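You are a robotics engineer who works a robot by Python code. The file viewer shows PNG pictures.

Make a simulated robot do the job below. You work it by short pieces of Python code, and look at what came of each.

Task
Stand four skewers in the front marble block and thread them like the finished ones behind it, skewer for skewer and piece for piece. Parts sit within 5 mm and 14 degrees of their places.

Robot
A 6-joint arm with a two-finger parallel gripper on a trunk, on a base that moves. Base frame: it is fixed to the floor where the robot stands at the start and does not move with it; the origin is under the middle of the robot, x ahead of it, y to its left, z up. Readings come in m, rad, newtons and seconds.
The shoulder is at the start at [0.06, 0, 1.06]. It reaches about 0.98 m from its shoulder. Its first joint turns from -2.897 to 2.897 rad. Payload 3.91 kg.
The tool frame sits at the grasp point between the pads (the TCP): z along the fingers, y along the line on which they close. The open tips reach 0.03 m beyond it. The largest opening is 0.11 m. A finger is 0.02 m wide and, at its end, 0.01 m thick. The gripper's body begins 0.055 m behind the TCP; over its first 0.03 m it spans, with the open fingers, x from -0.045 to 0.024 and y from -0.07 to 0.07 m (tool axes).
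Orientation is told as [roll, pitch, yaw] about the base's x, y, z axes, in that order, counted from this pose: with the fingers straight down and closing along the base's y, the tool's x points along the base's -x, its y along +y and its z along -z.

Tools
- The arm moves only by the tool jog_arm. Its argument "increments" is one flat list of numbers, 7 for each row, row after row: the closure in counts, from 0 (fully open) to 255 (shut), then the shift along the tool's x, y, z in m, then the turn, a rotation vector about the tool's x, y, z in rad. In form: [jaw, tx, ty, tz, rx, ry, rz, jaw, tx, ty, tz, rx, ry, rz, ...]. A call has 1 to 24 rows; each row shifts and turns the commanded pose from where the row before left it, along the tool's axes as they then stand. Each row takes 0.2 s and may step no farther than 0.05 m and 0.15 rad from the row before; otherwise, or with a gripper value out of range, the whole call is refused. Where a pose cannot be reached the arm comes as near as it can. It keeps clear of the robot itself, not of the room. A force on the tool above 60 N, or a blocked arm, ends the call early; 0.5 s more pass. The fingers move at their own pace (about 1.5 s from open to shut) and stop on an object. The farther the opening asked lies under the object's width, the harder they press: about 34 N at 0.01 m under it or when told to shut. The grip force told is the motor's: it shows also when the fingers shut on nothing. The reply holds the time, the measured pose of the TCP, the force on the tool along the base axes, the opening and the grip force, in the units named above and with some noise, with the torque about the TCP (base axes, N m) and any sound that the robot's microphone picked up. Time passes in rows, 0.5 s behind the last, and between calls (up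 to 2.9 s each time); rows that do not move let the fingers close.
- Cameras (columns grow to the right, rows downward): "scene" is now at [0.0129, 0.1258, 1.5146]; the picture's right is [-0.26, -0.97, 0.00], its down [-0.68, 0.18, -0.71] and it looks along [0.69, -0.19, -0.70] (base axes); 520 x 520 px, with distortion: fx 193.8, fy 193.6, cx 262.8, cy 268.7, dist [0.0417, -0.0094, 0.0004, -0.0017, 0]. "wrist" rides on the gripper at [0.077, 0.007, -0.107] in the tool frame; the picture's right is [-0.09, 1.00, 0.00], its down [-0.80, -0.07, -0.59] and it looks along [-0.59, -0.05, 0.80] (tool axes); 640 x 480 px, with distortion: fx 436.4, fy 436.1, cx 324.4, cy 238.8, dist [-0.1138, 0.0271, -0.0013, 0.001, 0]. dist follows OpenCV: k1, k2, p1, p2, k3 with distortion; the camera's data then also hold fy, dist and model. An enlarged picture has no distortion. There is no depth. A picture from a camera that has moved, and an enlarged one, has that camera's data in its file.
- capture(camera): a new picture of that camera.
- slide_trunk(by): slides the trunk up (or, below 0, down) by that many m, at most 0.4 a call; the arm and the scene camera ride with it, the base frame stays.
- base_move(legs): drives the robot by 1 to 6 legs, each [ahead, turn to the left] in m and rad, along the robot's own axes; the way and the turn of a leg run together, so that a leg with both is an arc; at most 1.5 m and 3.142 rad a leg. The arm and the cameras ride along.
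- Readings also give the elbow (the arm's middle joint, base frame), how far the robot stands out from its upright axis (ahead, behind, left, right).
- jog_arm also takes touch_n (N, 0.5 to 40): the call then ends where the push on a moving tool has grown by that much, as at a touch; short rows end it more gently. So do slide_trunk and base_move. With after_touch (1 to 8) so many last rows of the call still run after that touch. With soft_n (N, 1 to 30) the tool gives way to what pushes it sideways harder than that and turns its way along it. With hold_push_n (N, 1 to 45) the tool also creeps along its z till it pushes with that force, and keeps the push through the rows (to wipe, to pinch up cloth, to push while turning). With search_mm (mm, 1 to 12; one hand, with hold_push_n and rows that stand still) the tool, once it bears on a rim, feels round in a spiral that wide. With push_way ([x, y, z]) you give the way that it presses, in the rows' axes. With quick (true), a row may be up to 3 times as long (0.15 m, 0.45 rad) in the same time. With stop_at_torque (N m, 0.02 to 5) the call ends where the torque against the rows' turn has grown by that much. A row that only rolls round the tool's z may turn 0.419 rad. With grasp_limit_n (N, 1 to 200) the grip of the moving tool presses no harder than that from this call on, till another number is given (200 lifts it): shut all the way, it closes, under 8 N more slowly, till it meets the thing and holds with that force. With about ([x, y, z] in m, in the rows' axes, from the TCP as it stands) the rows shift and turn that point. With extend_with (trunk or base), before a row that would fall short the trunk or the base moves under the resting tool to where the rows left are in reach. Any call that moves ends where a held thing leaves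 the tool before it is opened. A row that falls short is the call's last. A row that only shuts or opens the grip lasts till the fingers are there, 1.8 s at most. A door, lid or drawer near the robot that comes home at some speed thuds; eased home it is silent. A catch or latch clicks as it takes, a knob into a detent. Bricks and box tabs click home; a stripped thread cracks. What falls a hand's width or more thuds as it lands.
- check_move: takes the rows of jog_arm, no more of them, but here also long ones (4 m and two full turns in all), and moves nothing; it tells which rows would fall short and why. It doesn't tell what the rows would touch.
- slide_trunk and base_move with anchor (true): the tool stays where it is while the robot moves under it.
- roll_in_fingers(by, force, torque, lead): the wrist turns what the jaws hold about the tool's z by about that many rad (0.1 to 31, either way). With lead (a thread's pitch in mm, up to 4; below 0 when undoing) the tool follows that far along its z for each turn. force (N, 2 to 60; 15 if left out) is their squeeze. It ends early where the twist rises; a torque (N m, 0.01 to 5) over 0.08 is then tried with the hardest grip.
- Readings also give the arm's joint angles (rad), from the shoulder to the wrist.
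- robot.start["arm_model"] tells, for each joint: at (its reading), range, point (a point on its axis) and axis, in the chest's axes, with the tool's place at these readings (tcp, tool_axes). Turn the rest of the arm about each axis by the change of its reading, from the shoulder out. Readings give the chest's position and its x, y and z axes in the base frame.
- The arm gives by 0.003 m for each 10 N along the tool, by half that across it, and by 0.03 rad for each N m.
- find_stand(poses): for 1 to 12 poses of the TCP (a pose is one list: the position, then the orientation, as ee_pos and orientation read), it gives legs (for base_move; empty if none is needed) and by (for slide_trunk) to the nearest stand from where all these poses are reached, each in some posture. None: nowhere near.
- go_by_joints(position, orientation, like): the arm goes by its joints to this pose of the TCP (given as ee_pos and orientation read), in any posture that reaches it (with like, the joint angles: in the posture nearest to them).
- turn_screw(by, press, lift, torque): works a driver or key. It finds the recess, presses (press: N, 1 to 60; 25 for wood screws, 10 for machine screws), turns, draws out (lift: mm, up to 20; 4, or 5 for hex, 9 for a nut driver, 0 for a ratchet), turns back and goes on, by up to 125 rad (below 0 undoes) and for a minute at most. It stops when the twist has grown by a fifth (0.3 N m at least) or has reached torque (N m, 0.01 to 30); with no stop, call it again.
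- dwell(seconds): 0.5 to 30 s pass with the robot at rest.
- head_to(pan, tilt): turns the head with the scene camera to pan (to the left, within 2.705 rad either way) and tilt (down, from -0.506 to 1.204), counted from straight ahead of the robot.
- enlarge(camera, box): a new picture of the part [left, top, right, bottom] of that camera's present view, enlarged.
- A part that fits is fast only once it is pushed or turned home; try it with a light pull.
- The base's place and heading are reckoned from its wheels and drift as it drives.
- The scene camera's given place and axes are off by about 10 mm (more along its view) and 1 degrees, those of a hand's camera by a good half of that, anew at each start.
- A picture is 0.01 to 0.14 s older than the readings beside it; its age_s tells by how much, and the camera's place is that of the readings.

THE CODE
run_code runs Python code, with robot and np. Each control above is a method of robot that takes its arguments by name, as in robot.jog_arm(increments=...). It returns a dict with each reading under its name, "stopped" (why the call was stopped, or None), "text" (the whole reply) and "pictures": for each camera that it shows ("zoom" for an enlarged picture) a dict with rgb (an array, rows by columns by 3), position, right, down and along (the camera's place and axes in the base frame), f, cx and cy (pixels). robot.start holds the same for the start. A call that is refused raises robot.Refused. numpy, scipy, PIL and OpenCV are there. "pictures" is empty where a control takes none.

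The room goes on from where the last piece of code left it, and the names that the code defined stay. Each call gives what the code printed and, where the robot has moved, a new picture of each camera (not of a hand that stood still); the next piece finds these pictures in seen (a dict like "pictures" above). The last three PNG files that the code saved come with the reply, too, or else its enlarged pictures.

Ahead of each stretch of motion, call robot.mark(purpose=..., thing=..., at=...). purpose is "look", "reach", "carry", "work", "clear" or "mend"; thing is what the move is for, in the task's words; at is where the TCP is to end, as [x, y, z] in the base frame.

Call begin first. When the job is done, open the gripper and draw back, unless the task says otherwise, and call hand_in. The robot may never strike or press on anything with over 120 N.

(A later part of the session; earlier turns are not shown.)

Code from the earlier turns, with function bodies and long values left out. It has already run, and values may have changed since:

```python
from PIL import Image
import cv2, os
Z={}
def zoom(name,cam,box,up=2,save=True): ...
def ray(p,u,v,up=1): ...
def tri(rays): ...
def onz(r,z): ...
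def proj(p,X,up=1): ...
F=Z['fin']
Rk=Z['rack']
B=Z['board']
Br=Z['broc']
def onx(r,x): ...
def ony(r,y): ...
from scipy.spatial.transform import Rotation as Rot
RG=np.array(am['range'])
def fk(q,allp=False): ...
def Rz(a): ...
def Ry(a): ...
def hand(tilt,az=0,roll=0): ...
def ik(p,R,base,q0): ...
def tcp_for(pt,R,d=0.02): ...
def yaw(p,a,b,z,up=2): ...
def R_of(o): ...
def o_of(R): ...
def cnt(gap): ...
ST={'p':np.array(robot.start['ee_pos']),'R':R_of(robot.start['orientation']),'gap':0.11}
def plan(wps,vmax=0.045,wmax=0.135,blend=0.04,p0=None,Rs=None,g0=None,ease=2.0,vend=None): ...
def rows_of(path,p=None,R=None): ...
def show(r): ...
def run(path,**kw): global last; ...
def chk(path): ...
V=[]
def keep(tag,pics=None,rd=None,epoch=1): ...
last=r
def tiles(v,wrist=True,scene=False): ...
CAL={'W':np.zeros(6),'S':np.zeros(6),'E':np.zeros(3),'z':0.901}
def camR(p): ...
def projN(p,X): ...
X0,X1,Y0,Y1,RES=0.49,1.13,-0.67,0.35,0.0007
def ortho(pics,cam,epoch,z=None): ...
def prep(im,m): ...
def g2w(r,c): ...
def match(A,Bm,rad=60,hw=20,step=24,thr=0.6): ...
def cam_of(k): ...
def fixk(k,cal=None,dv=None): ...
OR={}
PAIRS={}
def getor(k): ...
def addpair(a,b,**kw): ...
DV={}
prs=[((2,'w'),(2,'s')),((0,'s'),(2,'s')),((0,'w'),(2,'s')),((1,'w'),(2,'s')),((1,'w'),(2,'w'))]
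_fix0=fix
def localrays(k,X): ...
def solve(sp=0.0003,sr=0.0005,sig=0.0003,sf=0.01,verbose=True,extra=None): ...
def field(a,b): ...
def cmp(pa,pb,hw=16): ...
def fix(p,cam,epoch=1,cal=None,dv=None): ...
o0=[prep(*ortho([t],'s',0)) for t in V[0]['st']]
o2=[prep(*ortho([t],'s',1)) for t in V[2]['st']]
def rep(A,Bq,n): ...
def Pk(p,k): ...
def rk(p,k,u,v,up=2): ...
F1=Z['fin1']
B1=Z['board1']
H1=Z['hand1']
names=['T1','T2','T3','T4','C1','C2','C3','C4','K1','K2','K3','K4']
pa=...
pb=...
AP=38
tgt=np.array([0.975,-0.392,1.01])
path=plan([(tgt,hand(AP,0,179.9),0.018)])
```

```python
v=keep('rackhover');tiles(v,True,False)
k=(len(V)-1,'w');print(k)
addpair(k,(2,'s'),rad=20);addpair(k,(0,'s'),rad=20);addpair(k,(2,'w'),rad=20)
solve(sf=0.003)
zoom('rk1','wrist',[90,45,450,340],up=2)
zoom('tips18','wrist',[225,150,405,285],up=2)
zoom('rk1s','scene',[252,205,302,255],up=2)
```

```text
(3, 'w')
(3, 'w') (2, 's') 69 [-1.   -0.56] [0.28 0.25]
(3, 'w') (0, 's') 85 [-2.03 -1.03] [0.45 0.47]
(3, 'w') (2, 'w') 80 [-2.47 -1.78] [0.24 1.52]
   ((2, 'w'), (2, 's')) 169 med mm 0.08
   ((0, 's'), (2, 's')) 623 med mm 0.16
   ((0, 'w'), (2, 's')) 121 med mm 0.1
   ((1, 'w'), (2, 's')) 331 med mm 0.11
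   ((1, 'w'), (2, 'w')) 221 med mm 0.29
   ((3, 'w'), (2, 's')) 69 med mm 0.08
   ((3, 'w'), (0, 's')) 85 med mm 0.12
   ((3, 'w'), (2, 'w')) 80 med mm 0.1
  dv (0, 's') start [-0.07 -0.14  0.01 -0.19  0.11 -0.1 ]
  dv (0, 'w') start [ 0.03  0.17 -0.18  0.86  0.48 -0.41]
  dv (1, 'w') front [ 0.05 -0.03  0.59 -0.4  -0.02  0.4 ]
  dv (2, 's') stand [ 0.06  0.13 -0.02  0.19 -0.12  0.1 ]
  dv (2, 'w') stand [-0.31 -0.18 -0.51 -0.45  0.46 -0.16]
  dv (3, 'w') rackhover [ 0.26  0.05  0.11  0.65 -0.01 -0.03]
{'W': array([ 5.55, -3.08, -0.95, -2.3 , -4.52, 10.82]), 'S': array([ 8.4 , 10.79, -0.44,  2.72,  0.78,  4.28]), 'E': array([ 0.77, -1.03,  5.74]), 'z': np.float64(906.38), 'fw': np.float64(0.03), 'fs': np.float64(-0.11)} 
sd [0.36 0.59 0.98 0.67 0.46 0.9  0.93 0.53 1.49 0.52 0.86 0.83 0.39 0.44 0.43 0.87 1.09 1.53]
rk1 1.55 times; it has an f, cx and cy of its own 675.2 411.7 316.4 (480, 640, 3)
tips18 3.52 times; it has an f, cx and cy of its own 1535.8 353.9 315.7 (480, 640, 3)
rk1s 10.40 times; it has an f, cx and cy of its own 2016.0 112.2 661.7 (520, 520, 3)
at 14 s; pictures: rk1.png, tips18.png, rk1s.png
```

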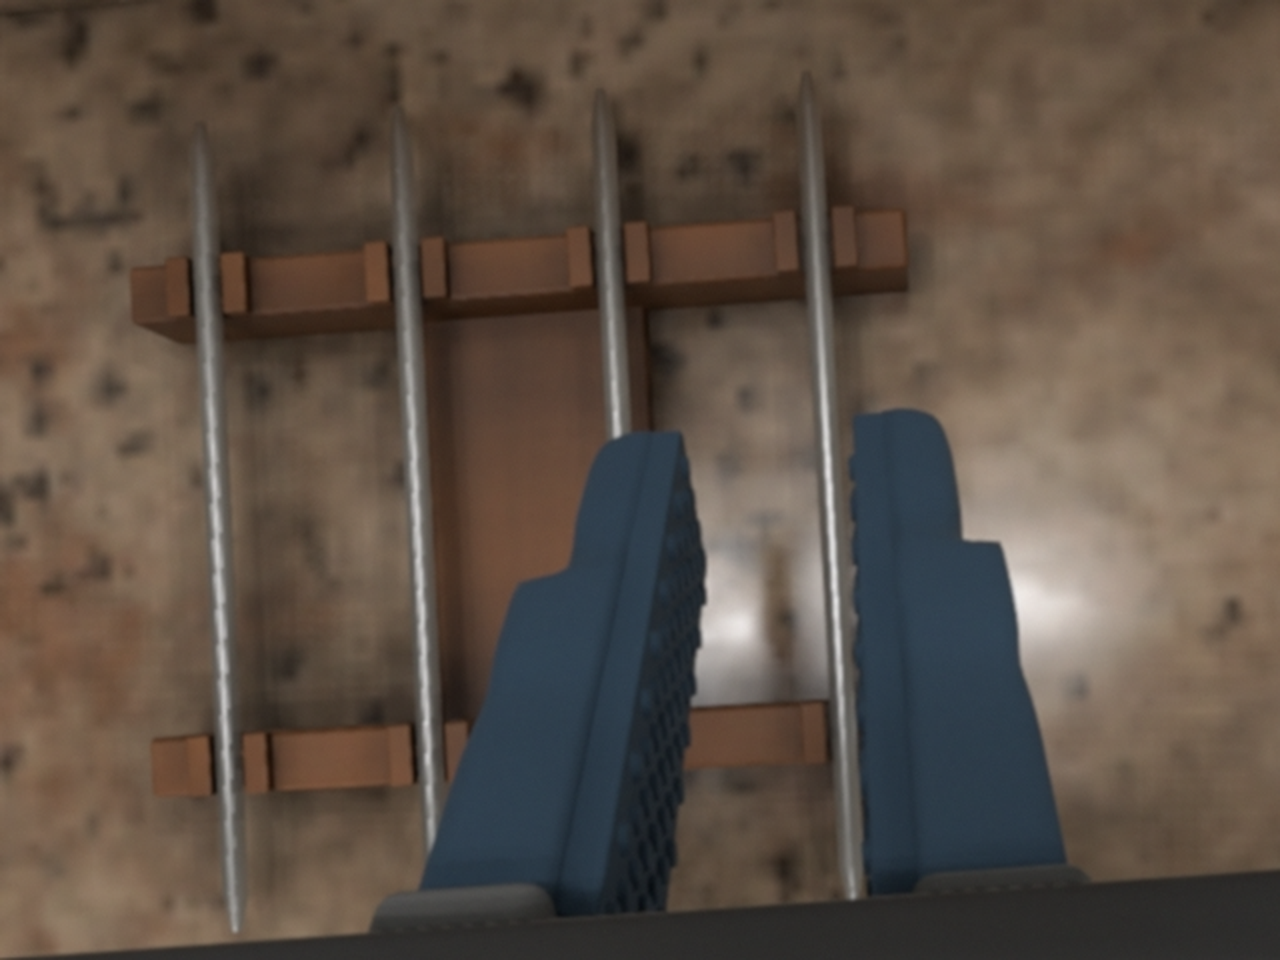

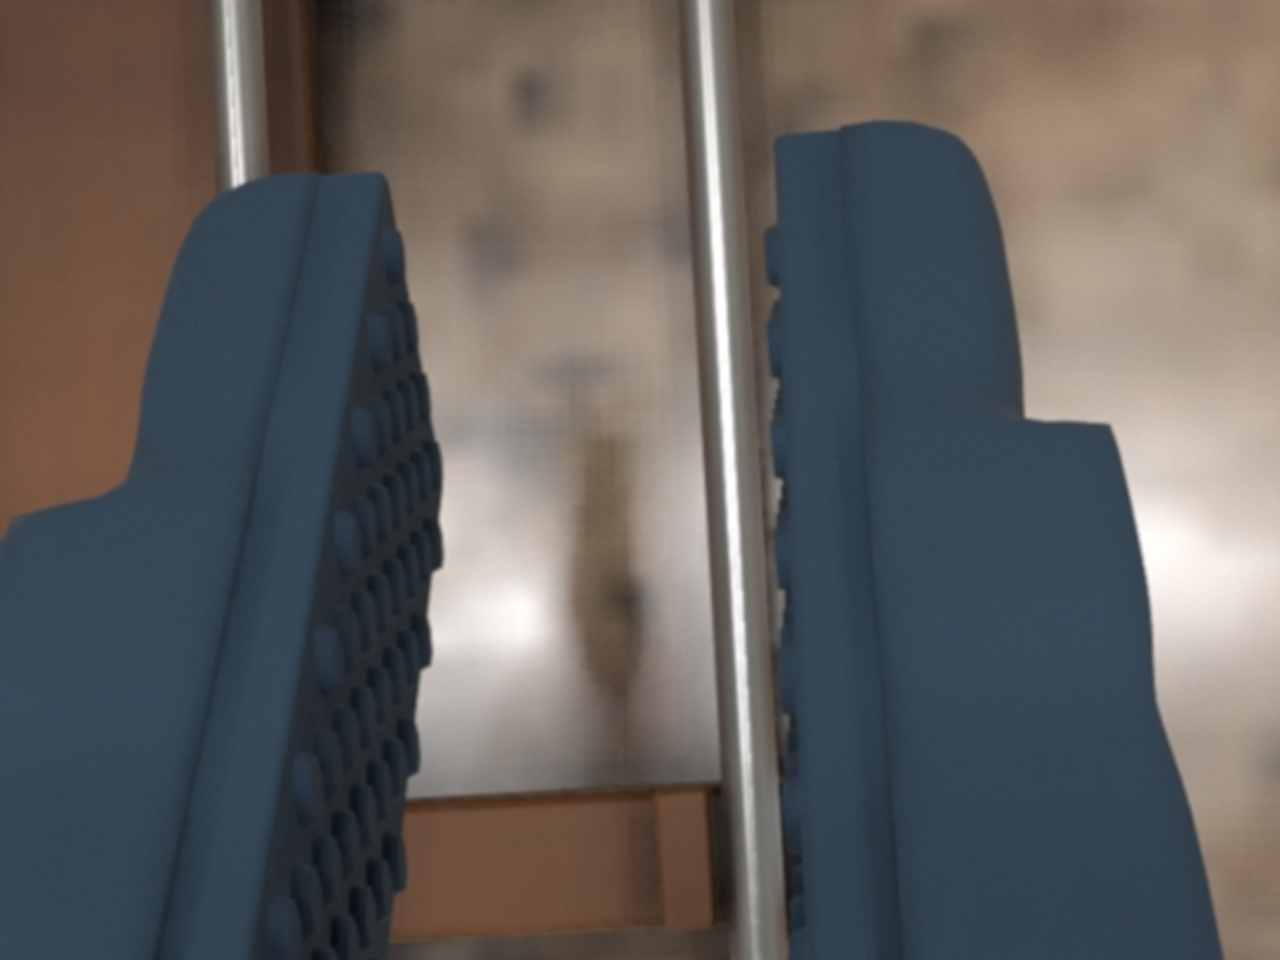

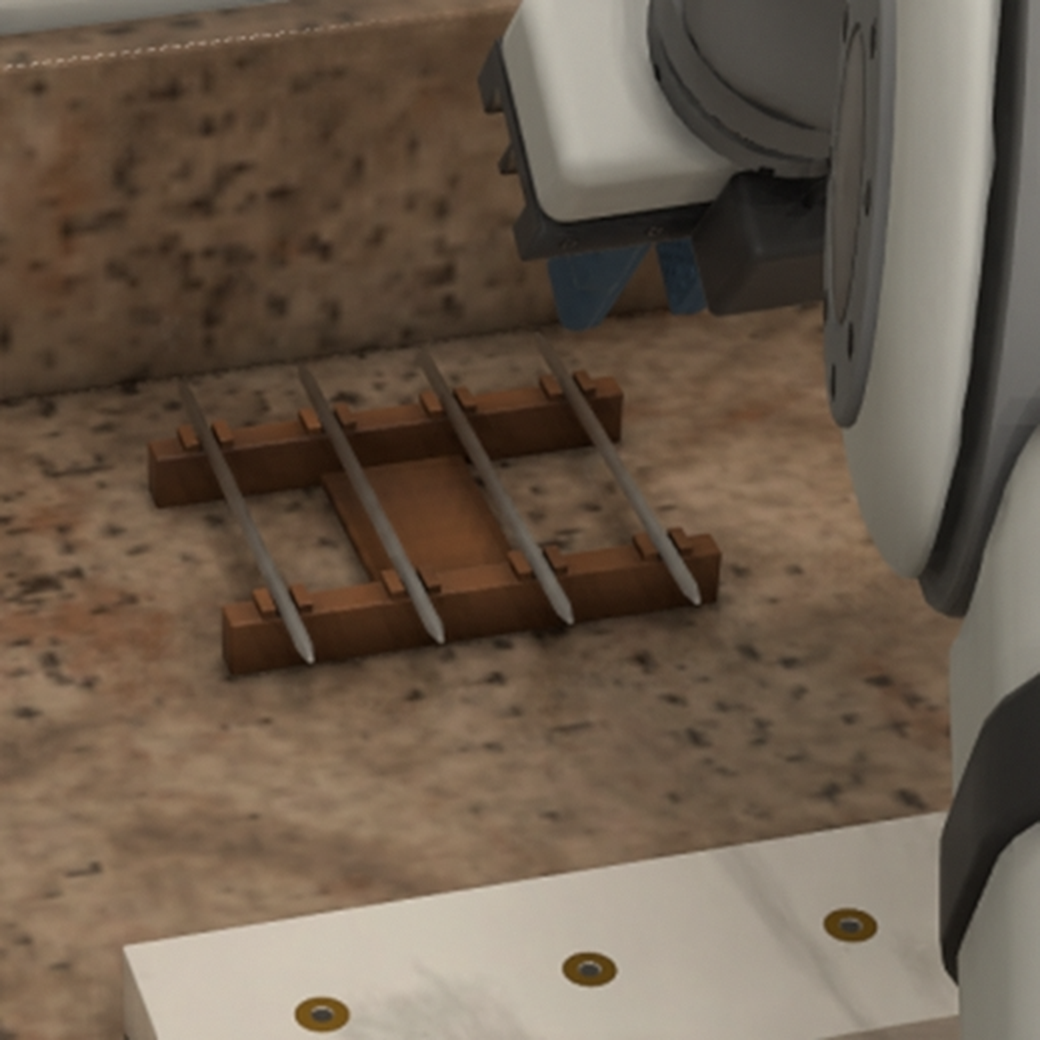

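```python
def mount():
    ts=[v['R'].T@(v['wrist']['position']-v['p']) for v in V];Rs=Rot.from_matrix([v['R'].T@camR(v['wrist']) for v in V])
    return np.mean(ts,0),Rs.mean().as_matrix(),np.std(ts,0),np.std((Rs*Rs.mean().inv()).as_rotvec(),0)
MT,MR,s1,s2=mount();print(MT,MR,s1,s2)
def tcp_from(w):
    R=camR(w)@MR.T;return np.array(w['position'])-R@MT,R
for v in V: 
    p,R=tcp_from(v['wrist']);print(v['tag'],(p-v['cmd'][0])*1e3,Rot.from_matrix(R@v['cmd'][1].T).as_rotvec()*1e3)
def toolray(p,u,v,up=2):
    q=dict(p);q.update(position=MT,right=MR[:,0],down=MR[:,1],along=MR[:,2]);return ray(fix(q,'w'),u,v,up)
for uv in [(383,173),(777,137)]: print('tip corner at z=.03',onz(toolray(Z['tips18'],*uv),0.03))
for uv in [(10,520),(1111,425)]: print('step',onx(toolray(Z['tips18'],*uv),0.008))
V[3]['st']=[Z['rk1s']]
k3=(3,'w');ks=(2,'s')
for a,b in zip([(200,123),(398,106),(601,90),(807,72)],[(184,381),(303,365),(421,349),(539,335)]):
    print('far',tri([rk(Z['rk1'],k3,*a),rk(Z['rk1s'],ks,*b)]))
print('near',tri([rk(Z['rk1'],k3,237,933),rk(Z['rk1s'],ks,311,660)]))
for a,b in [((133,270),(149,444)),((903,211),(614,378)),((153,796),(230,624)),((908,289),(621,441))]:
    print('rail',tri([rk(Z['rk1'],k3,*a),rk(Z['rk1s'],ks,*b)]))
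```

```text
[ 0.0774  0.0065 -0.1067] [[-0.0881 -0.8012 -0.5918]
 [ 0.9961 -0.0705 -0.0528]
 [ 0.0006 -0.5942  0.8043]] [0.0005 0.0003 0.0006] [0.0012 0.0012 0.0005]
start [-198.7966 -352.8327   -4.1903] [-682.4649  571.9704 1644.1212]
front [-0.246  -0.1379 -1.5107] [-3.1822 -3.4514  1.0068]
stand [-0.2789  0.3385  0.1053] [ 1.2496 -0.024   1.219 ]
rackhover [-0.5358 -1.2733 -0.7115] [ 1.0442 -0.2165  1.1953]
tip corner at z=.03 [ 0.0095 -0.0106  0.03  ]
tip corner at z=.03 [0.0095 0.009  0.03  ]
step [ 0.008  -0.0249  0.004 ]
step [0.008  0.0226 0.0041]
far (array([ 1.0704, -0.2969,  0.9265]), [0.0005745290371754343, 0.0005745290371756188])
far (array([ 1.07  , -0.3304,  0.9262]), [0.0006470392307343014, 0.000647039230734035])
far (array([ 1.0694, -0.3641,  0.9259]), [0.0005712534314825616, 0.0005712534314827156])
far (array([ 1.0692, -0.3981,  0.9248]), [0.0008135530817955781, 0.0008135530817955472])
near (array([ 0.9368, -0.2933,  0.9253]), [0.000317712348480177, 0.00031771234848000673])
rail (array([ 1.0487, -0.2813,  0.9223]), [0.0003837523340591927, 0.0003837523340592404])
rail (array([ 1.0459, -0.4119,  0.9224]), [0.0008034401647448668, 0.000803440164744781])
rail (array([ 0.9602, -0.2792,  0.9231]), [0.00010109853271501004, 0.00010109853271499209])
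rail (array([ 1.0372, -0.4119,  0.9077]), [0.0006787430193908539, 0.0006787430193909655])
at 14 s; pictures: none, as the robot has not moved
```

```python
def extra(cal):
    global CAL
    old=CAL;CAL=cal
    a=[onz(toolray(Z['tips18'],*uv),0.03) for uv in [(383,173),(777,137)]];CAL=old
    return np.array([(a[0][1]+a[1][1])/2/0.0002])
V[3]['st']=[robot.enlarge(camera='scene',box=b)['pictures']['zoom'] for b in ([215,205,300,290],[200,260,290,350],[330,240,400,310])]
addpair((3,'s'),(2,'s'),rad=6);addpair((3,'w'),(3,'s'),rad=8)
solve(sp=0.0005,sr=0.001,sf=0.002,extra=extra)
for uv in [(383,173),(777,137)]: print('tip corner at z=.03',onz(toolray(Z['tips18'],*uv),0.03))
ks3=(3,'s')
far=[tri([rk(Z['rk1'],k3,*a),rk(Z['rk1s'],ks3,*b)]) for a,b in zip([(200,123),(398,106),(601,90),(807,72)],[(184,381),(303,365),(421,349),(539,335)])]
print(far);print('near',tri([rk(Z['rk1'],k3,237,933),rk(Z['rk1s'],ks3,311,660)]))
print('near on z',[onz(rk(Z['rk1s'],ks3,*a),0.9257) for a in [(311,660),(442,641),(570,622),(697,602)]])
print('mid on z',[onz(rk(Z['rk1'],k3,*a),0.9257) for a in [(213,420),(412,420),(617,400),(826,400),(851,880)]])
print('centre board',tri([rk(Z['rk1'],k3,645,309),rk(Z['rk1s'],ks3,466,456)]))
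im=Image.fromarray(Z['w1a']['rgb']).resize((1280,960),Image.LANCZOS);im.save('w1a.png')
```

```text
(3, 's') (2, 's') 463 [ 0.48 -1.07] [0.27 0.13]
(3, 'w') (3, 's') 40 [-0.8   1.32] [0.11 0.08]
   ((2, 'w'), (2, 's')) 169 med mm 0.07
   ((0, 's'), (2, 's')) 623 med mm 0.17
   ((0, 'w'), (2, 's')) 121 med mm 0.1
   ((1, 'w'), (2, 's')) 331 med mm 0.11
   ((1, 'w'), (2, 'w')) 221 med mm 0.28
   ((3, 'w'), (2, 's')) 69 med mm 0.06
   ((3, 'w'), (0, 's')) 85 med mm 0.11
   ((3, 'w'), (2, 'w')) 80 med mm 0.1
   ((3, 's'), (2, 's')) 463 med mm 0.15
   ((3, 'w'), (3, 's')) 40 med mm 0.09
  dv (0, 's') start [-0.15 -0.2   0.13  0.03 -0.03 -0.32]
  dv (0, 'w') start [ 0.07 -0.02 -0.1   0.91  1.   -0.57]
  dv (1, 'w') front [ 0.08  0.22  0.57 -0.54  0.24  0.37]
  dv (2, 's') stand [-0.14 -0.35  0.11  0.43 -0.26 -0.29]
  dv (2, 'w') stand [-0.34 -0.42 -0.75 -0.73  0.55 -0.38]
  dv (3, 's') rackhover [ 0.25  0.53 -0.27 -0.46  0.27  0.59]
  dv (3, 'w') rackhover [ 0.22  0.24  0.31  0.92  0.05 -0.22]
{'W': array([ 6.34, -2.67, -1.75, -2.49, -4.87, 11.42]), 'S': array([ 7.85, 10.14, -0.76,  2.59,  1.18,  4.47]), 'E': array([ 0.86, -1.44,  5.6 ]), 'z': np.float64(907.51), 'fw': np.float64(-0.09), 'fs': np.float64(-0.27)} 
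sd [0.24 0.82 1.41 0.79 0.67 1.04 1.06 0.66 1.98 0.68 1.   0.99 0.56 0.65 0.74 1.28 1.08 1.39]
tip corner at z=.03 [ 0.0091 -0.01    0.03  ]
tip corner at z=.03 [0.0091 0.0098 0.03  ]
[(array([ 1.0707, -0.2966,  0.9264]), [0.0002837180773339015, 0.0002837180773339725]), (array([ 1.0702, -0.3302,  0.9261]), [0.00027254075695752524, 0.00027254075695736305]), (array([ 1.0696, -0.364 ,  0.9258]), [0.00010912389190245667, 0.00010912389190264213]), (array([ 1.0694, -0.3981,  0.9248]), [0.00026789327500061067, 0.0002678932750008549])]
near (array([ 0.9364, -0.2931,  0.9257]), [9.77813352207346e-05, 9.778133522086878e-05])
near on z [array([ 0.9365, -0.293 ,  0.9257]), array([ 0.9354, -0.3269,  0.9257]), array([ 0.9345, -0.3604,  0.9257]), array([ 0.9341, -0.3943,  0.9257])]
mid on z [array([ 1.0213, -0.2948,  0.9257]), array([ 1.0183, -0.3285,  0.9257]), array([ 1.0185, -0.3627,  0.9257]), array([ 1.0154, -0.3968,  0.9257]), array([ 0.9381, -0.3947,  0.9257])]
centre board (array([ 1.0367, -0.3665,  0.9115]), [0.0005215105976464156, 0.0005215105976466522])
at 14 s; pictures: w1a.png
```

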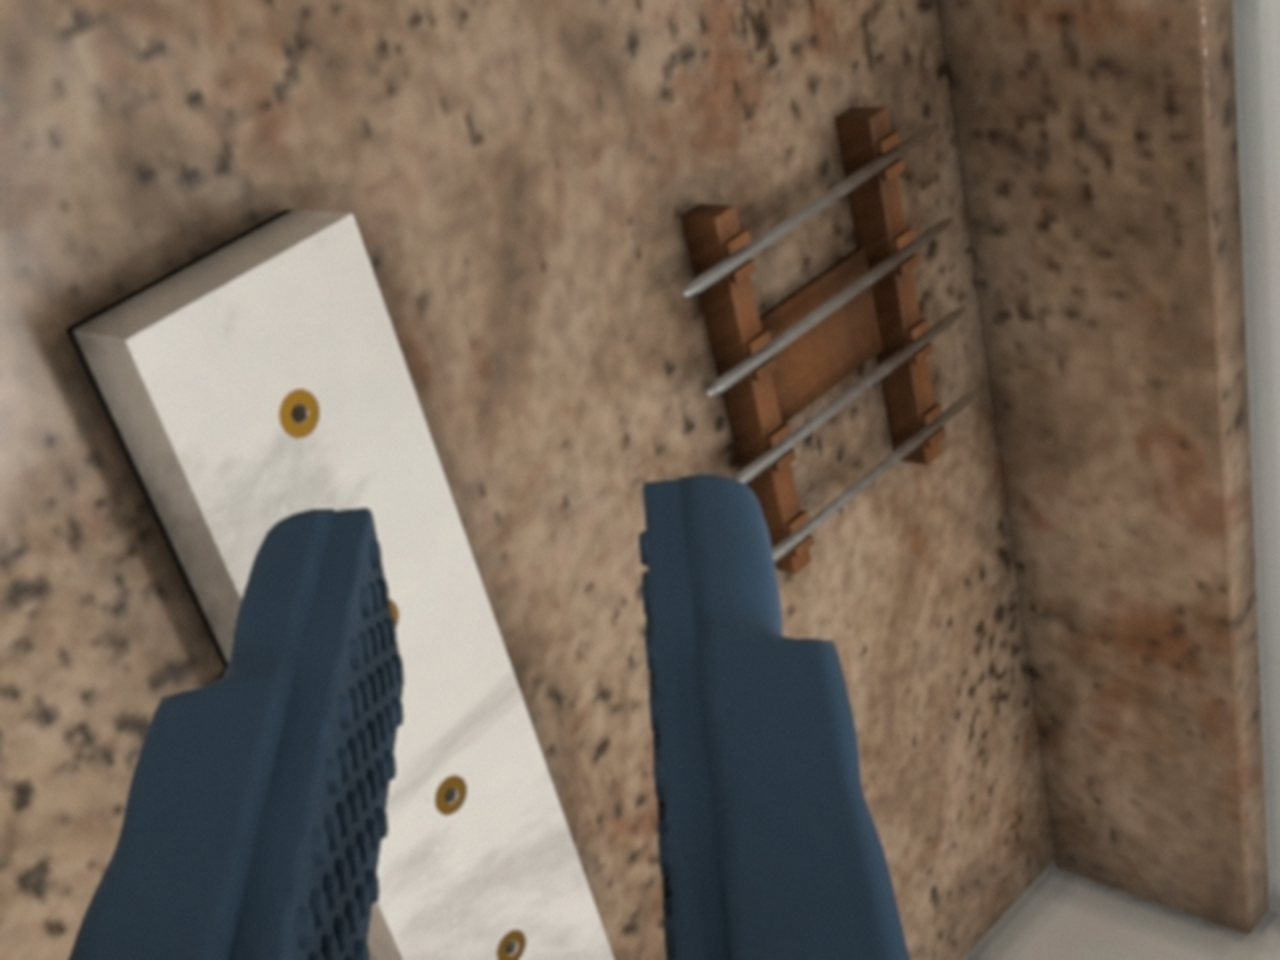

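```python
def ring(p,u,v,up=2,rad=25):
    im=p['rgb'].astype('f4');u/=up;v/=up;r0=int(v-rad);c0=int(u-rad)
    sub=cv2.resize(im[max(r0,0):r0+2*rad,c0:c0+2*rad],None,fx=4,fy=4,interpolation=cv2.INTER_CUBIC)
    y=(sub[...,0]-sub[...,2]);bg=np.median(sub[...,2]);lo=np.percentile(sub[...,2],2)
    m=(sub[...,2]<(bg+lo)/2).astype('u1');cs,_=cv2.findContours(m,cv2.RETR_EXTERNAL,cv2.CHAIN_APPROX_NONE)
    c=min([c for c in cs if len(c)>40],key=lambda c:np.linalg.norm(c[:,0].mean(0)-4*rad));(x,y),ax,_=cv2.fitEllipse(c)
    return (x+.5)/4-.5+c0,(y+.5)/4-.5+max(r0,0),np.array(ax)/4
HOBS=[(F,(0,'s'),[(346,146),(502,124),(655,101),(804,80)],14),(F1,(2,'s'),[(466,247),(611,223),(753,199),(892,175)],14),(Z['rk1s'],(3,'s'),[(321,1010),(589,969),(850,925),None],18),(Z['w1a'],(2,'w'),[(299,413),None,(451,794),None],16)]
def holes():
    H=[]
    for i in range(4):
        rs=[rk(p,k,*ring(p,*pts[i],rad=rad)[:2],1) for p,k,pts,rad in HOBS if pts[i]]
        X,e=tri(rs);print(i+1,X,np.round(np.array(e)*1e3,2));H.append(X)
    return np.array(H)
H=holes()
zt=(H[0,2]+H[2,2])/2
H=np.array([onz(rk(F1,(2,'s'),*ring(F1,*a,rad=14)[:2],1),zt) for a in HOBS[1][2]]);print(H,np.diff(H,axis=0))
zc=CAL['z']
FT=np.array([onz(rk(F1,(2,'s'),*a),zt) for a in [(138,755),(174,936),(970,766)]]);print('fin corners',FT)
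FTip=[tri([rk(F,(0,'s'),*a),rk(F1,(2,'s'),*b)])[0] for a,b in zip([(244,381),(459,346),(669,315),(872,286)],[(251,586),(465,546),(672,508),(872,470)])];print(np.array(FTip))
PC={n:tri([rk(B,(0,'s'),*a),rk(B1,(2,'s'),*b)])[0] for n,a,b in zip(names,pa,pb)};print(PC)
print('handle end',tri([rk(B,(0,'s'),540,200),rk(B1,(2,'s'),551,321)]))
print('mw corner',tri([rk(B,(0,'s'),962,166),rk(B1,(2,'s'),1009,244)]),tri([rk(B,(0,'s'),437,133),rk(B1,(2,'s'),467,245)]))
print('board',tri([rk(B,(0,'s'),872,235),rk(B1,(2,'s'),913,319)]),tri([rk(B,(0,'s'),124,804),rk(B1,(2,'s'),62,986)]))
print('tray',[tri([rk(Br,(0,'s'),*a),rk(F1,(2,'s'),*b)]) for a,b in [((132,335),(51,433)),((705,269),(344,393)),((866,643),(397,609))]])
BR=[tri([rk(Br,(0,'s'),*a),rk(F1,(2,'s'),*b)])[0] for a,b in zip([(303,320),(604,283),(368,513),(678,470)],[(127,434),(284,412),(140,546),(309,521)])];print(np.array(BR))
print('splash',onz(rk(Z['rk1s'],ks3,0,405),zc),onz(rk(Z['w1a'],(2,'w'),1053,868),zc))
```

```text
1 [ 0.7905 -0.2519  0.9377] [0.12 0.16 0.07 0.05]
2 [ 0.7898 -0.3139  0.9373] [0.13 0.19 0.06]
3 [ 0.7879 -0.3754  0.9378] [0.16 0.21 0.1  0.06]
4 [ 0.7876 -0.4378  0.937 ] [0.17 0.17]
[[ 0.7903 -0.2519  0.9378]
 [ 0.789  -0.3137  0.9378]
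 [ 0.7877 -0.3755  0.9378]
 [ 0.7865 -0.4373  0.9378]] [[-0.0013 -0.0618  0.    ]
 [-0.0013 -0.0618  0.    ]
 [-0.0012 -0.0618  0.    ]]
fin corners [[ 0.5761 -0.0775  0.9378]
 [ 0.507  -0.0756  0.9378]
 [ 0.4991 -0.3328  0.9378]]
[[ 0.541  -0.1129  1.0474]
 [ 0.5382 -0.1741  1.0488]
 [ 0.5359 -0.2356  1.0488]
 [ 0.5362 -0.2986  1.0464]]
{'T1': array([0.6696, 0.2366, 0.9413]), 'T2': array([0.6759, 0.1822, 0.9421]), 'T3': array([0.6236, 0.2278, 0.9418]), 'T4': array([0.5468, 0.0605, 0.9419]), 'C1': array([0.5818, 0.248 , 0.9388]), 'C2': array([0.627 , 0.1738, 0.938 ]), 'C3': array([0.6746, 0.1181, 0.9381]), 'C4': array([0.6704, 0.0778, 0.9381]), 'K1': array([0.5608, 0.208 , 0.9321]), 'K2': array([0.5542, 0.1369, 0.9319]), 'K3': array([0.6226, 0.1255, 0.9327]), 'K4': array([0.6181, 0.0653, 0.9321])}
handle end (array([0.6713, 0.1279, 0.97  ]), [4.549899569373148e-05, 4.549899569364816e-05])
mw corner (array([ 0.7124, -0.0112,  0.9214]), [0.00016973546043025085, 0.00016973546043012988]) (array([0.7141, 0.1558, 0.9689]), [0.00013674811720244167, 0.00013674811720230145])
board (array([0.6894, 0.0246, 0.9178]), [0.00022086383773701595, 0.00022086383773703725]) (array([0.5131, 0.2658, 0.915 ]), [3.2643598948470545e-05, 3.264359894851282e-05])
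tray [(array([ 0.7385, -0.074 ,  0.9302]), [0.0002563505107786557, 0.00025635051077882204]), (array([ 0.7297, -0.1849,  0.9301]), [0.0003913870311994939, 0.0003913870311997405]), (array([ 0.62  , -0.1758,  0.9295]), [0.0001820934435116289, 0.0001820934435117666])]
[[ 0.7127 -0.0997  0.9473]
 [ 0.7103 -0.1573  0.9458]
 [ 0.6546 -0.0941  0.9494]
 [ 0.6566 -0.1533  0.9438]]
splash [ 1.1024 -0.2522  0.9075] [ 1.0939 -0.6729  0.9075]
at 14 s; pictures: none, as the robot has not moved
```

```python
BASE=[0.134,-0.1674,-0.007,1.0605]
def boxd(c,h,yw=0):
    c=np.array(c);h=np.array(h);Q=Rz(yw)
    def f(P):
        q=np.abs((P-c)@Q)-h;return np.linalg.norm(np.maximum(q,0),axis=1)+np.minimum(q.max(1),0)
    return f
def box2(x0,x1,y0,y1,z0,z1): return boxd([(x0+x1)/2,(y0+y1)/2,(z0+z1)/2],[(x1-x0)/2,(y1-y0)/2,(z1-z0)/2])
def cyl(x,y,r,z0,z1):
    def f(P):
        q=np.c_[np.hypot(P[:,0]-x,P[:,1]-y)-r,np.abs(P[:,2]-(z0+z1)/2)-(z1-z0)/2];return np.linalg.norm(np.maximum(q,0),axis=1)+np.minimum(q.max(1),0)
    return f
def sph(c,r): return lambda P:np.linalg.norm(P-np.array(c),axis=1)-r
ZB=0.9168
OB={'counter':box2(0.475,1.2,-0.7,1.5,0,0.9075),'splash':box2(1.096,1.2,-.7,1,0.9,1.012),'wall':box2(1.115,1.3,-.7,1,0,2.5),'side':box2(-1,1.3,-0.9,-0.655,0,2.5),
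'mw':box2(0.712,1.09,-0.013,0.46,0.9,1.2),'handle':cyl(0.6715,0.128,0.007,0.964,1.155),'hpost':box2(0.67,0.715,0.122,0.134,0.975,1.145),'knob':box2(0.688,0.72,0.02,0.062,1.04,1.085),'buttons':box2(0.704,0.72,0.0,0.08,0.942,0.96),
'board':box2(0.505,0.695,0.022,0.27,0.9,ZB),'block':boxd([0.7884,-0.3446,0.92],[0.035,0.129,0.0178],-0.02),'fblock':boxd([0.5376,-0.2052,0.92],[0.035,0.129,0.0178],-0.03),'tray':boxd([0.679,-0.125,0.915],[0.056,0.056,0.0152],-0.08),
'rail1':box2(0.958,0.971,-0.412,-0.279,0.9,0.926),'rail2':box2(1.036,1.049,-0.412,-0.281,0.9,0.926),'rackboard':box2(0.96,1.04,-0.367,-0.33,0.9,0.9115)}
for i,t in enumerate(FTip): OB['F%d'%i]=cyl(t[0],t[1],0.02,0.93,1.036);OB['Ft%d'%i]=cyl(t[0],t[1],0.003,0.93,1.049)
for i,t in enumerate(BR): OB['B%d'%(i+1)]=cyl(t[0],t[1],0.019,0.92,0.951)
for n,t in PC.items():
    OB[n]=sph(t-[0,0,.0125],0.0138) if n[0]=='T' else cyl(t[0],t[1],0.018,0.9,t[2]) if n[0]=='K' else boxd(t-[0,0,.0105],[.0105]*3,np.radians({'C1':-9,'C2':40.5,'C3':-18.6,'C4':29}[n]))
def grid(xs,ys,zs): return np.array(np.meshgrid(xs,ys,zs)).reshape(3,-1).T
def handpts(gap):
    fg=[]
    for z in np.linspace(-0.055,0.03,18):
        t=0.010 if z>0.006 else 0.015 if z>-0.02 else 0.019;w=0.01 if z>0 else 0.01+0.005*(-z/0.055)
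        for s in(-1,1): fg.append(grid(np.linspace(-w,w,5),s*(gap/2+np.linspace(0,t,3)),[z]))
    c=MT+MR@CAL['W'][:3]-0.012*MR[:,2];g=np.linspace(-.015,.015,4)
    return {'finger':(np.vstack(fg),0),'body':(grid(np.linspace(-.026,.024,6),np.linspace(-.07,.07,21),np.linspace(-.11,-.055,7)),0),'conn':(grid([-.045,-.035],np.linspace(-.04,.04,13),np.linspace(-.11,-.055,7)),0),
     'cam':(c+grid(g,g,g)@MR.T,0),'stalk':(np.linspace([.04,0,-.125],c,5),0.009),'flange':(grid([0],[0],np.linspace(-.18,-.13,4)),0.05),'wrist':(np.array([[0,0,-.205]]),0.064)}
def sim(path,q0=None,held=None,skip=(),lim=0.02,base=None,qshow=True):
    base=BASE if base is None else base;q=np.array(last['joint angles'] if q0 is None else q0,float);best={};Q=[q];em=0
    for n,(p,R,g) in enumerate(path):
        q,e=ik(p,R,base,q);Q.append(q);em=max(em,e);_,P=fk(q,True);P=P@Rz(base[2]).T+[base[0],base[1],base[3]]
        parts={k:(a@R.T+p,r) for k,(a,r) in handpts(g).items()}
        parts['fore']=(np.linspace(P[3],P[5],14),0.055);parts['upper']=(np.linspace(P[1],P[3],10),0.065)
        if held is not None: parts['held']=(held[0]@R.T+p,held[1])
        for k,(a,r) in parts.items():
            for o,f in OB.items():
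                if o in skip: continue
                d=f(a).min()-r
                if d<lim and d<best.get((k,o),(9,))[0]: best[(k,o)]=(d,n)
    Q=np.array(Q)
    print(len(path),'rows; ik',round(em,4),'| close:',', '.join('%s-%s %.0f@%d'%(k[0],k[1],v[0]*1e3,v[1]) for k,v in sorted(best.items(),key=lambda t:t[1][0])))
    if qshow: print('   q end',np.round(q,2),'max step',np.round(abs(np.diff(Q,axis=0)).max(0),2),'travel',np.round(abs(np.diff(Q,axis=0)).sum(0),1),'LIM' if ((Q<RG[:,0]-1e-3)|(Q>RG[:,1]+1e-3)).any() else '')
    return q
DG=0.022;ZS=0.9257;GX=1.010
SKY=[-0.2948,-0.3285,-0.3625,-0.3966]   # at x=1.01
FARX=[1.0707,1.0702,1.0696,1.0694]
RP=hand(AP,-1.55,179.99)
def pickpose(i): return np.array([GX,SKY[i],ZS])-RP[:,2]*DG
sk_dir=RP.T@(Rz(np.radians(-1.55))@[1,0,0]);print(sk_dir)
def sk_held(i): return (np.array([0,0,DG])+np.outer(np.linspace(FARX[i]-GX-.134,FARX[i]-GX,15),sk_dir),0.002)
def placepose(i,az,h):
    R=hand(90-AP,az,0);tip=np.array([0,0,DG])+sk_dir*(FARX[i]-GX)
    return H[i]+[0,0,h]-R@tip,R
for azs in ([20,12,5,0],[-45,-55,-65,-70]):
  for i in (3,0):
    print('hole',i+1,'az',azs[i])
    p0=pickpose(i);q0,_=ik(p0,RP,BASE,last['joint angles'])
    ph,Rq=placepose(i,azs[i],0.015)
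    path=plan([(p0+[0,0,.05],RP,None),(ph+[0,0,.03],Rq,None),(ph,Rq,None),(placepose(i,azs[i],-0.024)[0],Rq,None)],p0=p0,Rs=RP,g0=0.004)
    sim([(p0,RP,0.018)]+path,q0,sk_held(i),lim=0.03)
```

```text
[0.788  0.0001 0.6157]
hole 4 az 0
29 rows; ik 0.0 | close: held-block -16@28, held-rail1 -2@0, held-rail2 -2@0, held-counter 4@28, finger-counter 6@0, finger-rackboard 11@0, finger-rail2 13@0, finger-rail1 20@0, finger-block 23@28, held-splash 25@0, held-rackboard 30@0
   q end [0.57 0.54 0.   1.95 1.91 0.47 3.96] max step [0.01 0.06 0.   0.05 0.15 0.03 0.17] travel [0.3 0.7 0.  1.  1.6 0.2 1.9] LIM
hole 1 az 20
27 rows; ik 0.0 | close: held-block -16@26, held-rail1 -2@0, held-rail2 -2@0, held-counter 4@26, finger-counter 6@0, finger-rail2 13@0, finger-rackboard 16@0, finger-rail1 20@0, held-splash 23@0, finger-block 24@26
   q end [0.32 0.47 0.   2.08 1.9  0.55 3.88] max step [0.01 0.06 0.   0.05 0.14 0.04 0.16] travel [0.1 0.7 0.  1.  1.7 0.2 1.6] LIM
hole 4 az -70
23 rows; ik 0.0 | close: held-block -16@22, held-rail1 -2@0, held-rail2 -2@0, held-counter 4@22, finger-counter 6@0, finger-rackboard 11@0, finger-rail2 13@0, finger-rail1 20@0, finger-block 23@22, held-splash 25@0, held-rackboard 30@0
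   q end [ 0.18  0.63  0.    1.78 -1.41  0.76  2.15] max step [0.01 0.05 0.   0.07 0.12 0.06 0.1 ] travel [0.1 0.6 0.  0.8 1.8 0.4 0.9] 
hole 1 az -45
25 rows; ik 0.0 | close: held-block -16@24, held-rail1 -2@0, held-rail2 -2@0, held-counter 4@24, finger-counter 6@0, finger-rail2 13@0, finger-rackboard 16@0, finger-rail1 20@0, held-splash 23@0, finger-block 24@24, cam-B4 24@24, cam-B2 25@24, cam-B1 26@24, cam-B3 27@24
   q end [-0.1   0.5   0.    2.02 -1.66  0.65  2.31] max step [0.02 0.06 0.   0.06 0.11 0.04 0.13] travel [0.3 0.7 0.  0.9 1.9 0.3 1. ]
at 14 s; pictures: none, as the robot has not moved
```

```python
p0=pickpose(3)
path=plan([(p0+[-0.003,0,0.025],RP,0.018),(p0,RP,0.018)],vmax=0.02,blend=0.012)
sim(path)
robot.mark(purpose='reach',thing='skewer',at=list(p0))
r=run(path)
```

```text
6 rows; ik 0.0 | close: finger-counter 6@5, finger-rackboard 11@5, finger-rail2 13@5, finger-rail1 20@5
   q end [0.31 1.04 0.   0.99 0.38 0.51 2.57] max step [0.   0.04 0.   0.03 0.01 0.02 0.02] travel [0.  0.1 0.  0.1 0.  0.1 0.1] 
t 15.9 pos [ 0.9966 -0.3954  0.9417] err mm [ 0.1  0.8 -1.3] rot err [ 0.001   0.0022 -0.0001] F [0.9, 0.3, 0.1] M [-0.01, -0.06, 0.0] gap 0.0183 0.1 q [0.312, 1.033, 0.0, 0.993, 0.374, 0.506, 2.58] chest [0.1343, -0.1675, 1.0605] stop None
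    ["joints allow a turn about the tool's z of: [0.349, -5.585]"]
at 16 s; pictures: scene, wrist
```

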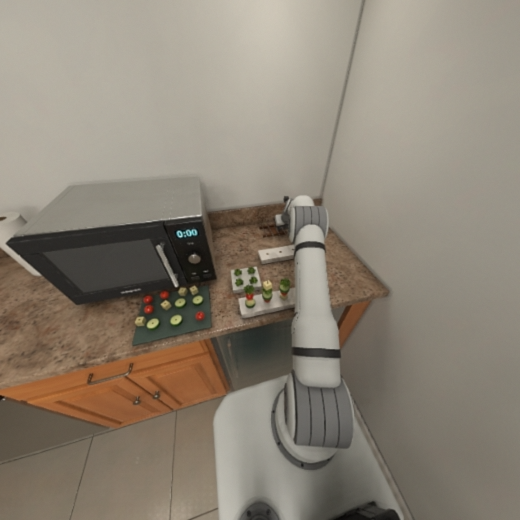

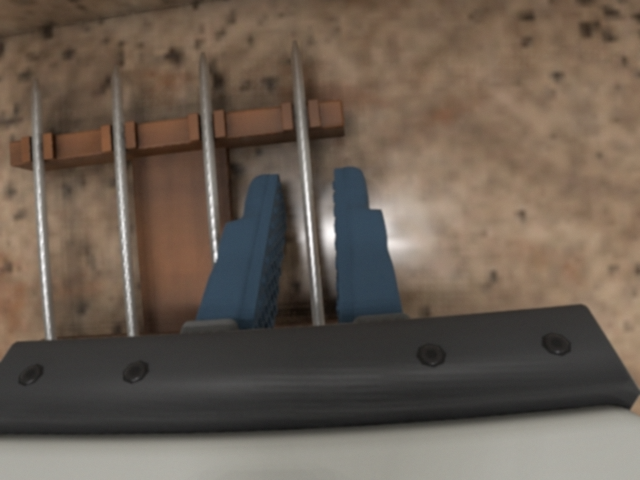

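```python
v=keep('pick4');tiles(v,True,False);k=(len(V)-1,'w');print(k)
addpair(k,(2,'s'),rad=10);addpair(k,(3,'w'),rad=10);addpair(k,(0,'s'),rad=10)
solve(sp=0.0005,sr=0.001,sf=0.002,extra=extra,verbose=False);print(DV[k]*1e3)
zoom('p4','wrist',[100,0,540,330],up=2)
```

```text
(4, 'w')
(4, 'w') (2, 's') 26 [-0.1   0.26] [0.07 0.07]
(4, 'w') (3, 'w') 36 [0.04 1.18] [0.06 0.14]
(4, 'w') (0, 's') 26 [-0.32  0.15] [0.06 0.06]
{'W': array([ 6.37, -2.29, -1.87, -2.16, -4.74, 11.12]), 'S': array([ 8.42,  9.88, -0.51,  2.52,  0.69,  3.96]), 'E': array([ 0.88, -1.81,  5.88]), 'z': np.float64(908.12), 'fw': np.float64(-0.09), 'fs': np.float64(-0.25)} 
sd [0.23 0.77 1.29 0.75 0.62 0.99 0.97 0.63 1.78 0.68 0.95 0.94 0.55 0.61 0.72 1.2  1.07 1.38]
[ 0.178  -0.3961 -0.1857 -0.1818 -0.2386 -1.0019]
p4 1.37 times; it has an f, cx and cy of its own 597.3 327.4 348.9 (480, 640, 3)
at 16 s; pictures: p4.png
```

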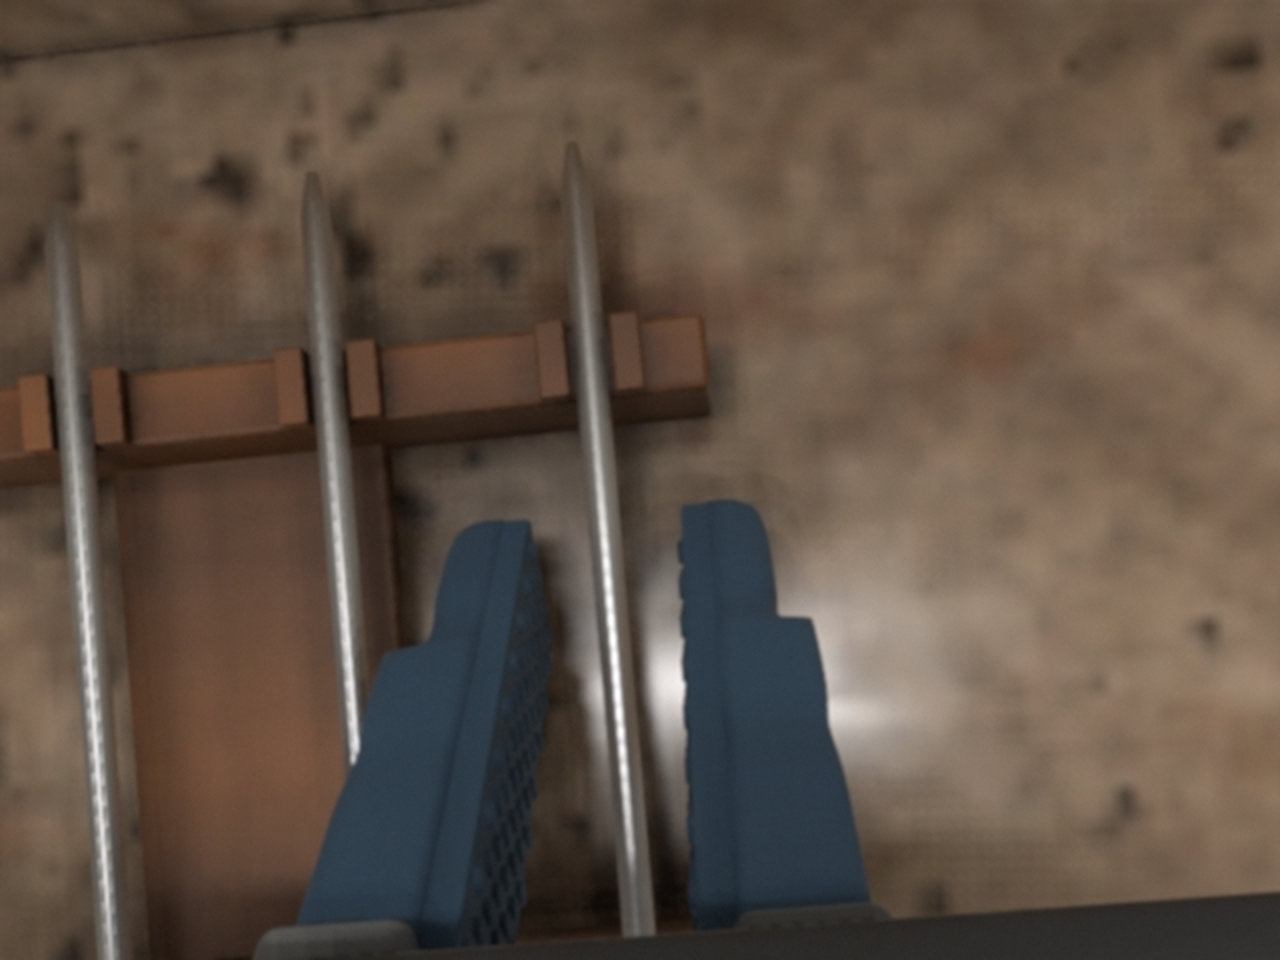

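```python
MT,MR,s1,s2=mount()
def camtool(): return MT+MR@CAL['W'][:3],MR@Rot.from_rotvec(CAL['W'][3:]).as_matrix()
def truetcp(k):
    c=Pk(cam_of(k),k);t,Rm=camtool();R=camR(c)@Rm.T;return c['position']-R@t,R
pt,Rt=truetcp(k);print('true-cmd',(pt-ST['p'])*1e3,Rot.from_matrix(Rt@ST['R'].T).as_rotvec()*1e3)
a=onz(rk(Z['p4'],k,572,143),ZS);b=onz(rk(Z['p4'],k,637,930),ZS);print(a,b,Rt.T@(a-pt),Rt.T@(b-pt))
print('skewer z from two views',tri([rk(Z['p4'],k,312,172),rk(Z['rk1'],k3,601,90),rk(Z['rk1s'],ks3,421,349)]))
TIPT=Rt.T@(a-pt);TIPT[1]=0
def grip(gap,n=1,**kw):
    global last
    r=robot.jog_arm(increments=[cnt(gap),0,0,0,0,0,0]*n,**kw);ST['gap']=gap;last=r;show(r);return r
robot.mark(purpose='reach',thing='skewer',at=list(p0))
grip(0.0)
Rq=hand(90-AP,-70,0);ph=H[3]+[0,0,0.008]-Rq@TIPT
path=plan([(p0+[0,0,.05],RP,None),(ph+[0,0,.03],Rq,None),(ph,Rq,None)],blend=[0.025,0.02])
sim(path,held=sk_held(3))
robot.mark(purpose='carry',thing='skewer',at=list(ph-[0,0,0.032]))
r=run(path)
```

```text
true-cmd [-0.242  0.425 -0.342] [0.8294 3.0687 0.0917]
[ 1.0688 -0.3973  0.9257] [ 0.9682 -0.3949  0.9257] [ 0.0469 -0.0004  0.0579] [-0.0326 -0.0001 -0.0038]
skewer z from two views (array([ 1.0691, -0.3636,  0.9264]), [0.00017720078628313642, 0.00010439579131592765, 0.000176854735249379])
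t 16.7 pos [ 0.9971 -0.3952  0.9419] err mm [ 0.6  1.  -1.1] rot err [ 0.0002  0.0022 -0.0017] F [0.9, 0.0, 1.3] M [0.0, 0.01, -0.03] gap 0.0026 33.7 q [0.312, 1.033, 0.0, 0.99, 0.37, 0.508, 2.583] chest [0.1343, -0.1674, 1.0605] stop None
    ['mean force: [0.07, 0.08, 0.23]', "joints allow a turn about the tool's z of: [0.349, -5.585]"]
21 rows; ik 0.0 | close: held-block 6@20, held-rail1 9@0, held-rail2 9@0, finger-rail2 17@0, finger-counter 17@0
   q end [ 0.18  0.58  0.    1.77 -1.34  0.77  2.05] max step [0.01 0.04 0.   0.07 0.13 0.06 0.06] travel [0.1 0.5 0.  0.8 1.7 0.4 0.8] 
t 21.4 pos [ 0.7802 -0.4215  1.0186] err mm [-0.6  0.1  0.2] rot err [-0.0014 -0.0031  0.0009] F [-0.2, -0.3, -0.1] M [0.01, 0.03, -0.02] gap 0.0026 34.4 q [0.18, 0.574, 0.0, 1.77, -1.342, 0.77, 2.061] chest [0.1342, -0.1675, 1.0605] stop None
    ["joints allow a turn about the tool's z of: [0.873, -5.061]"]
at 21 s; pictures: scene, wrist
```

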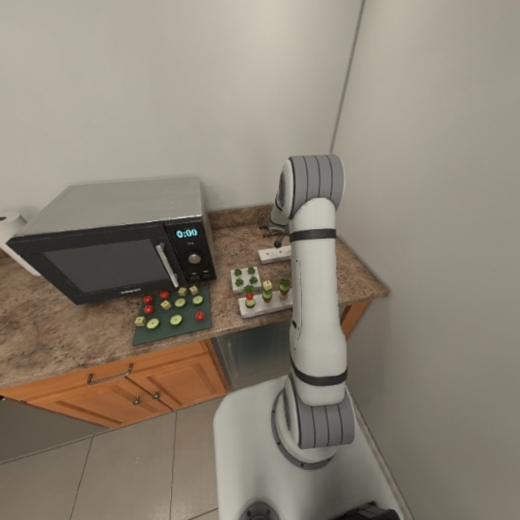

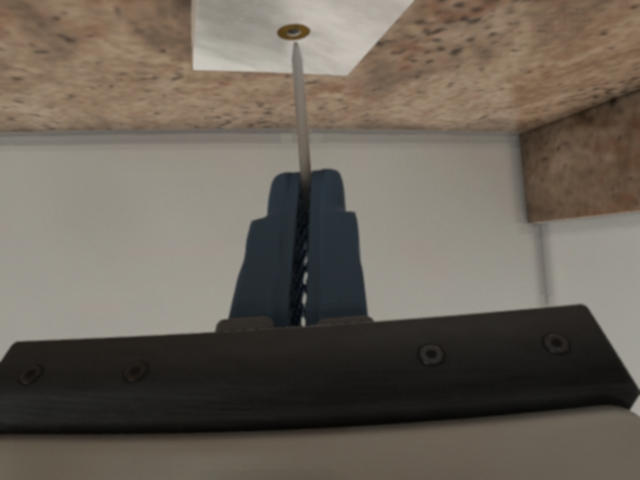

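```python
v=keep('hover4');tiles(v,True,False);k=(len(V)-1,'w');print(k)
z=zoom('h4','wrist',[240,0,350,82],up=2)
c=fix(z,'w');pt,Rt=tcp_from(v['wrist'])
im=Image.open('h4.png').convert('RGB');from PIL import ImageDraw
d=ImageDraw.Draw(im)
def cross(d,uv,col,s=10): d.line([uv[0]-s,uv[1],uv[0]+s,uv[1]],fill=col);d.line([uv[0],uv[1]-s,uv[0],uv[1]+s],fill=col)
cross(d,proj(c,H[3],2),'red');cross(d,proj(c,pt+Rt@TIPT,2),'cyan');im.save('h4.png')
print(proj(c,H[3],2),proj(c,pt+Rt@TIPT,2),pt+Rt@TIPT,H[3])
a,_=ortho(v['wt'],'w',1);b,_=ortho(V[2]['st'],'s',1)
Image.fromarray(np.hstack([a[150:750,950:],b[150:750,950:]])).save('o.png')
```

```text
(5, 'w')
h4 5.41 times; it has an f, cx and cy of its own 2360.6 486.1 1340.3 (480, 640, 3)
[611.016  252.0451] [659.1596 488.055 ] [ 0.7875 -0.4375  0.9454] [ 0.7865 -0.4373  0.9378]
at 21 s; pictures: h4.png, o.png
```

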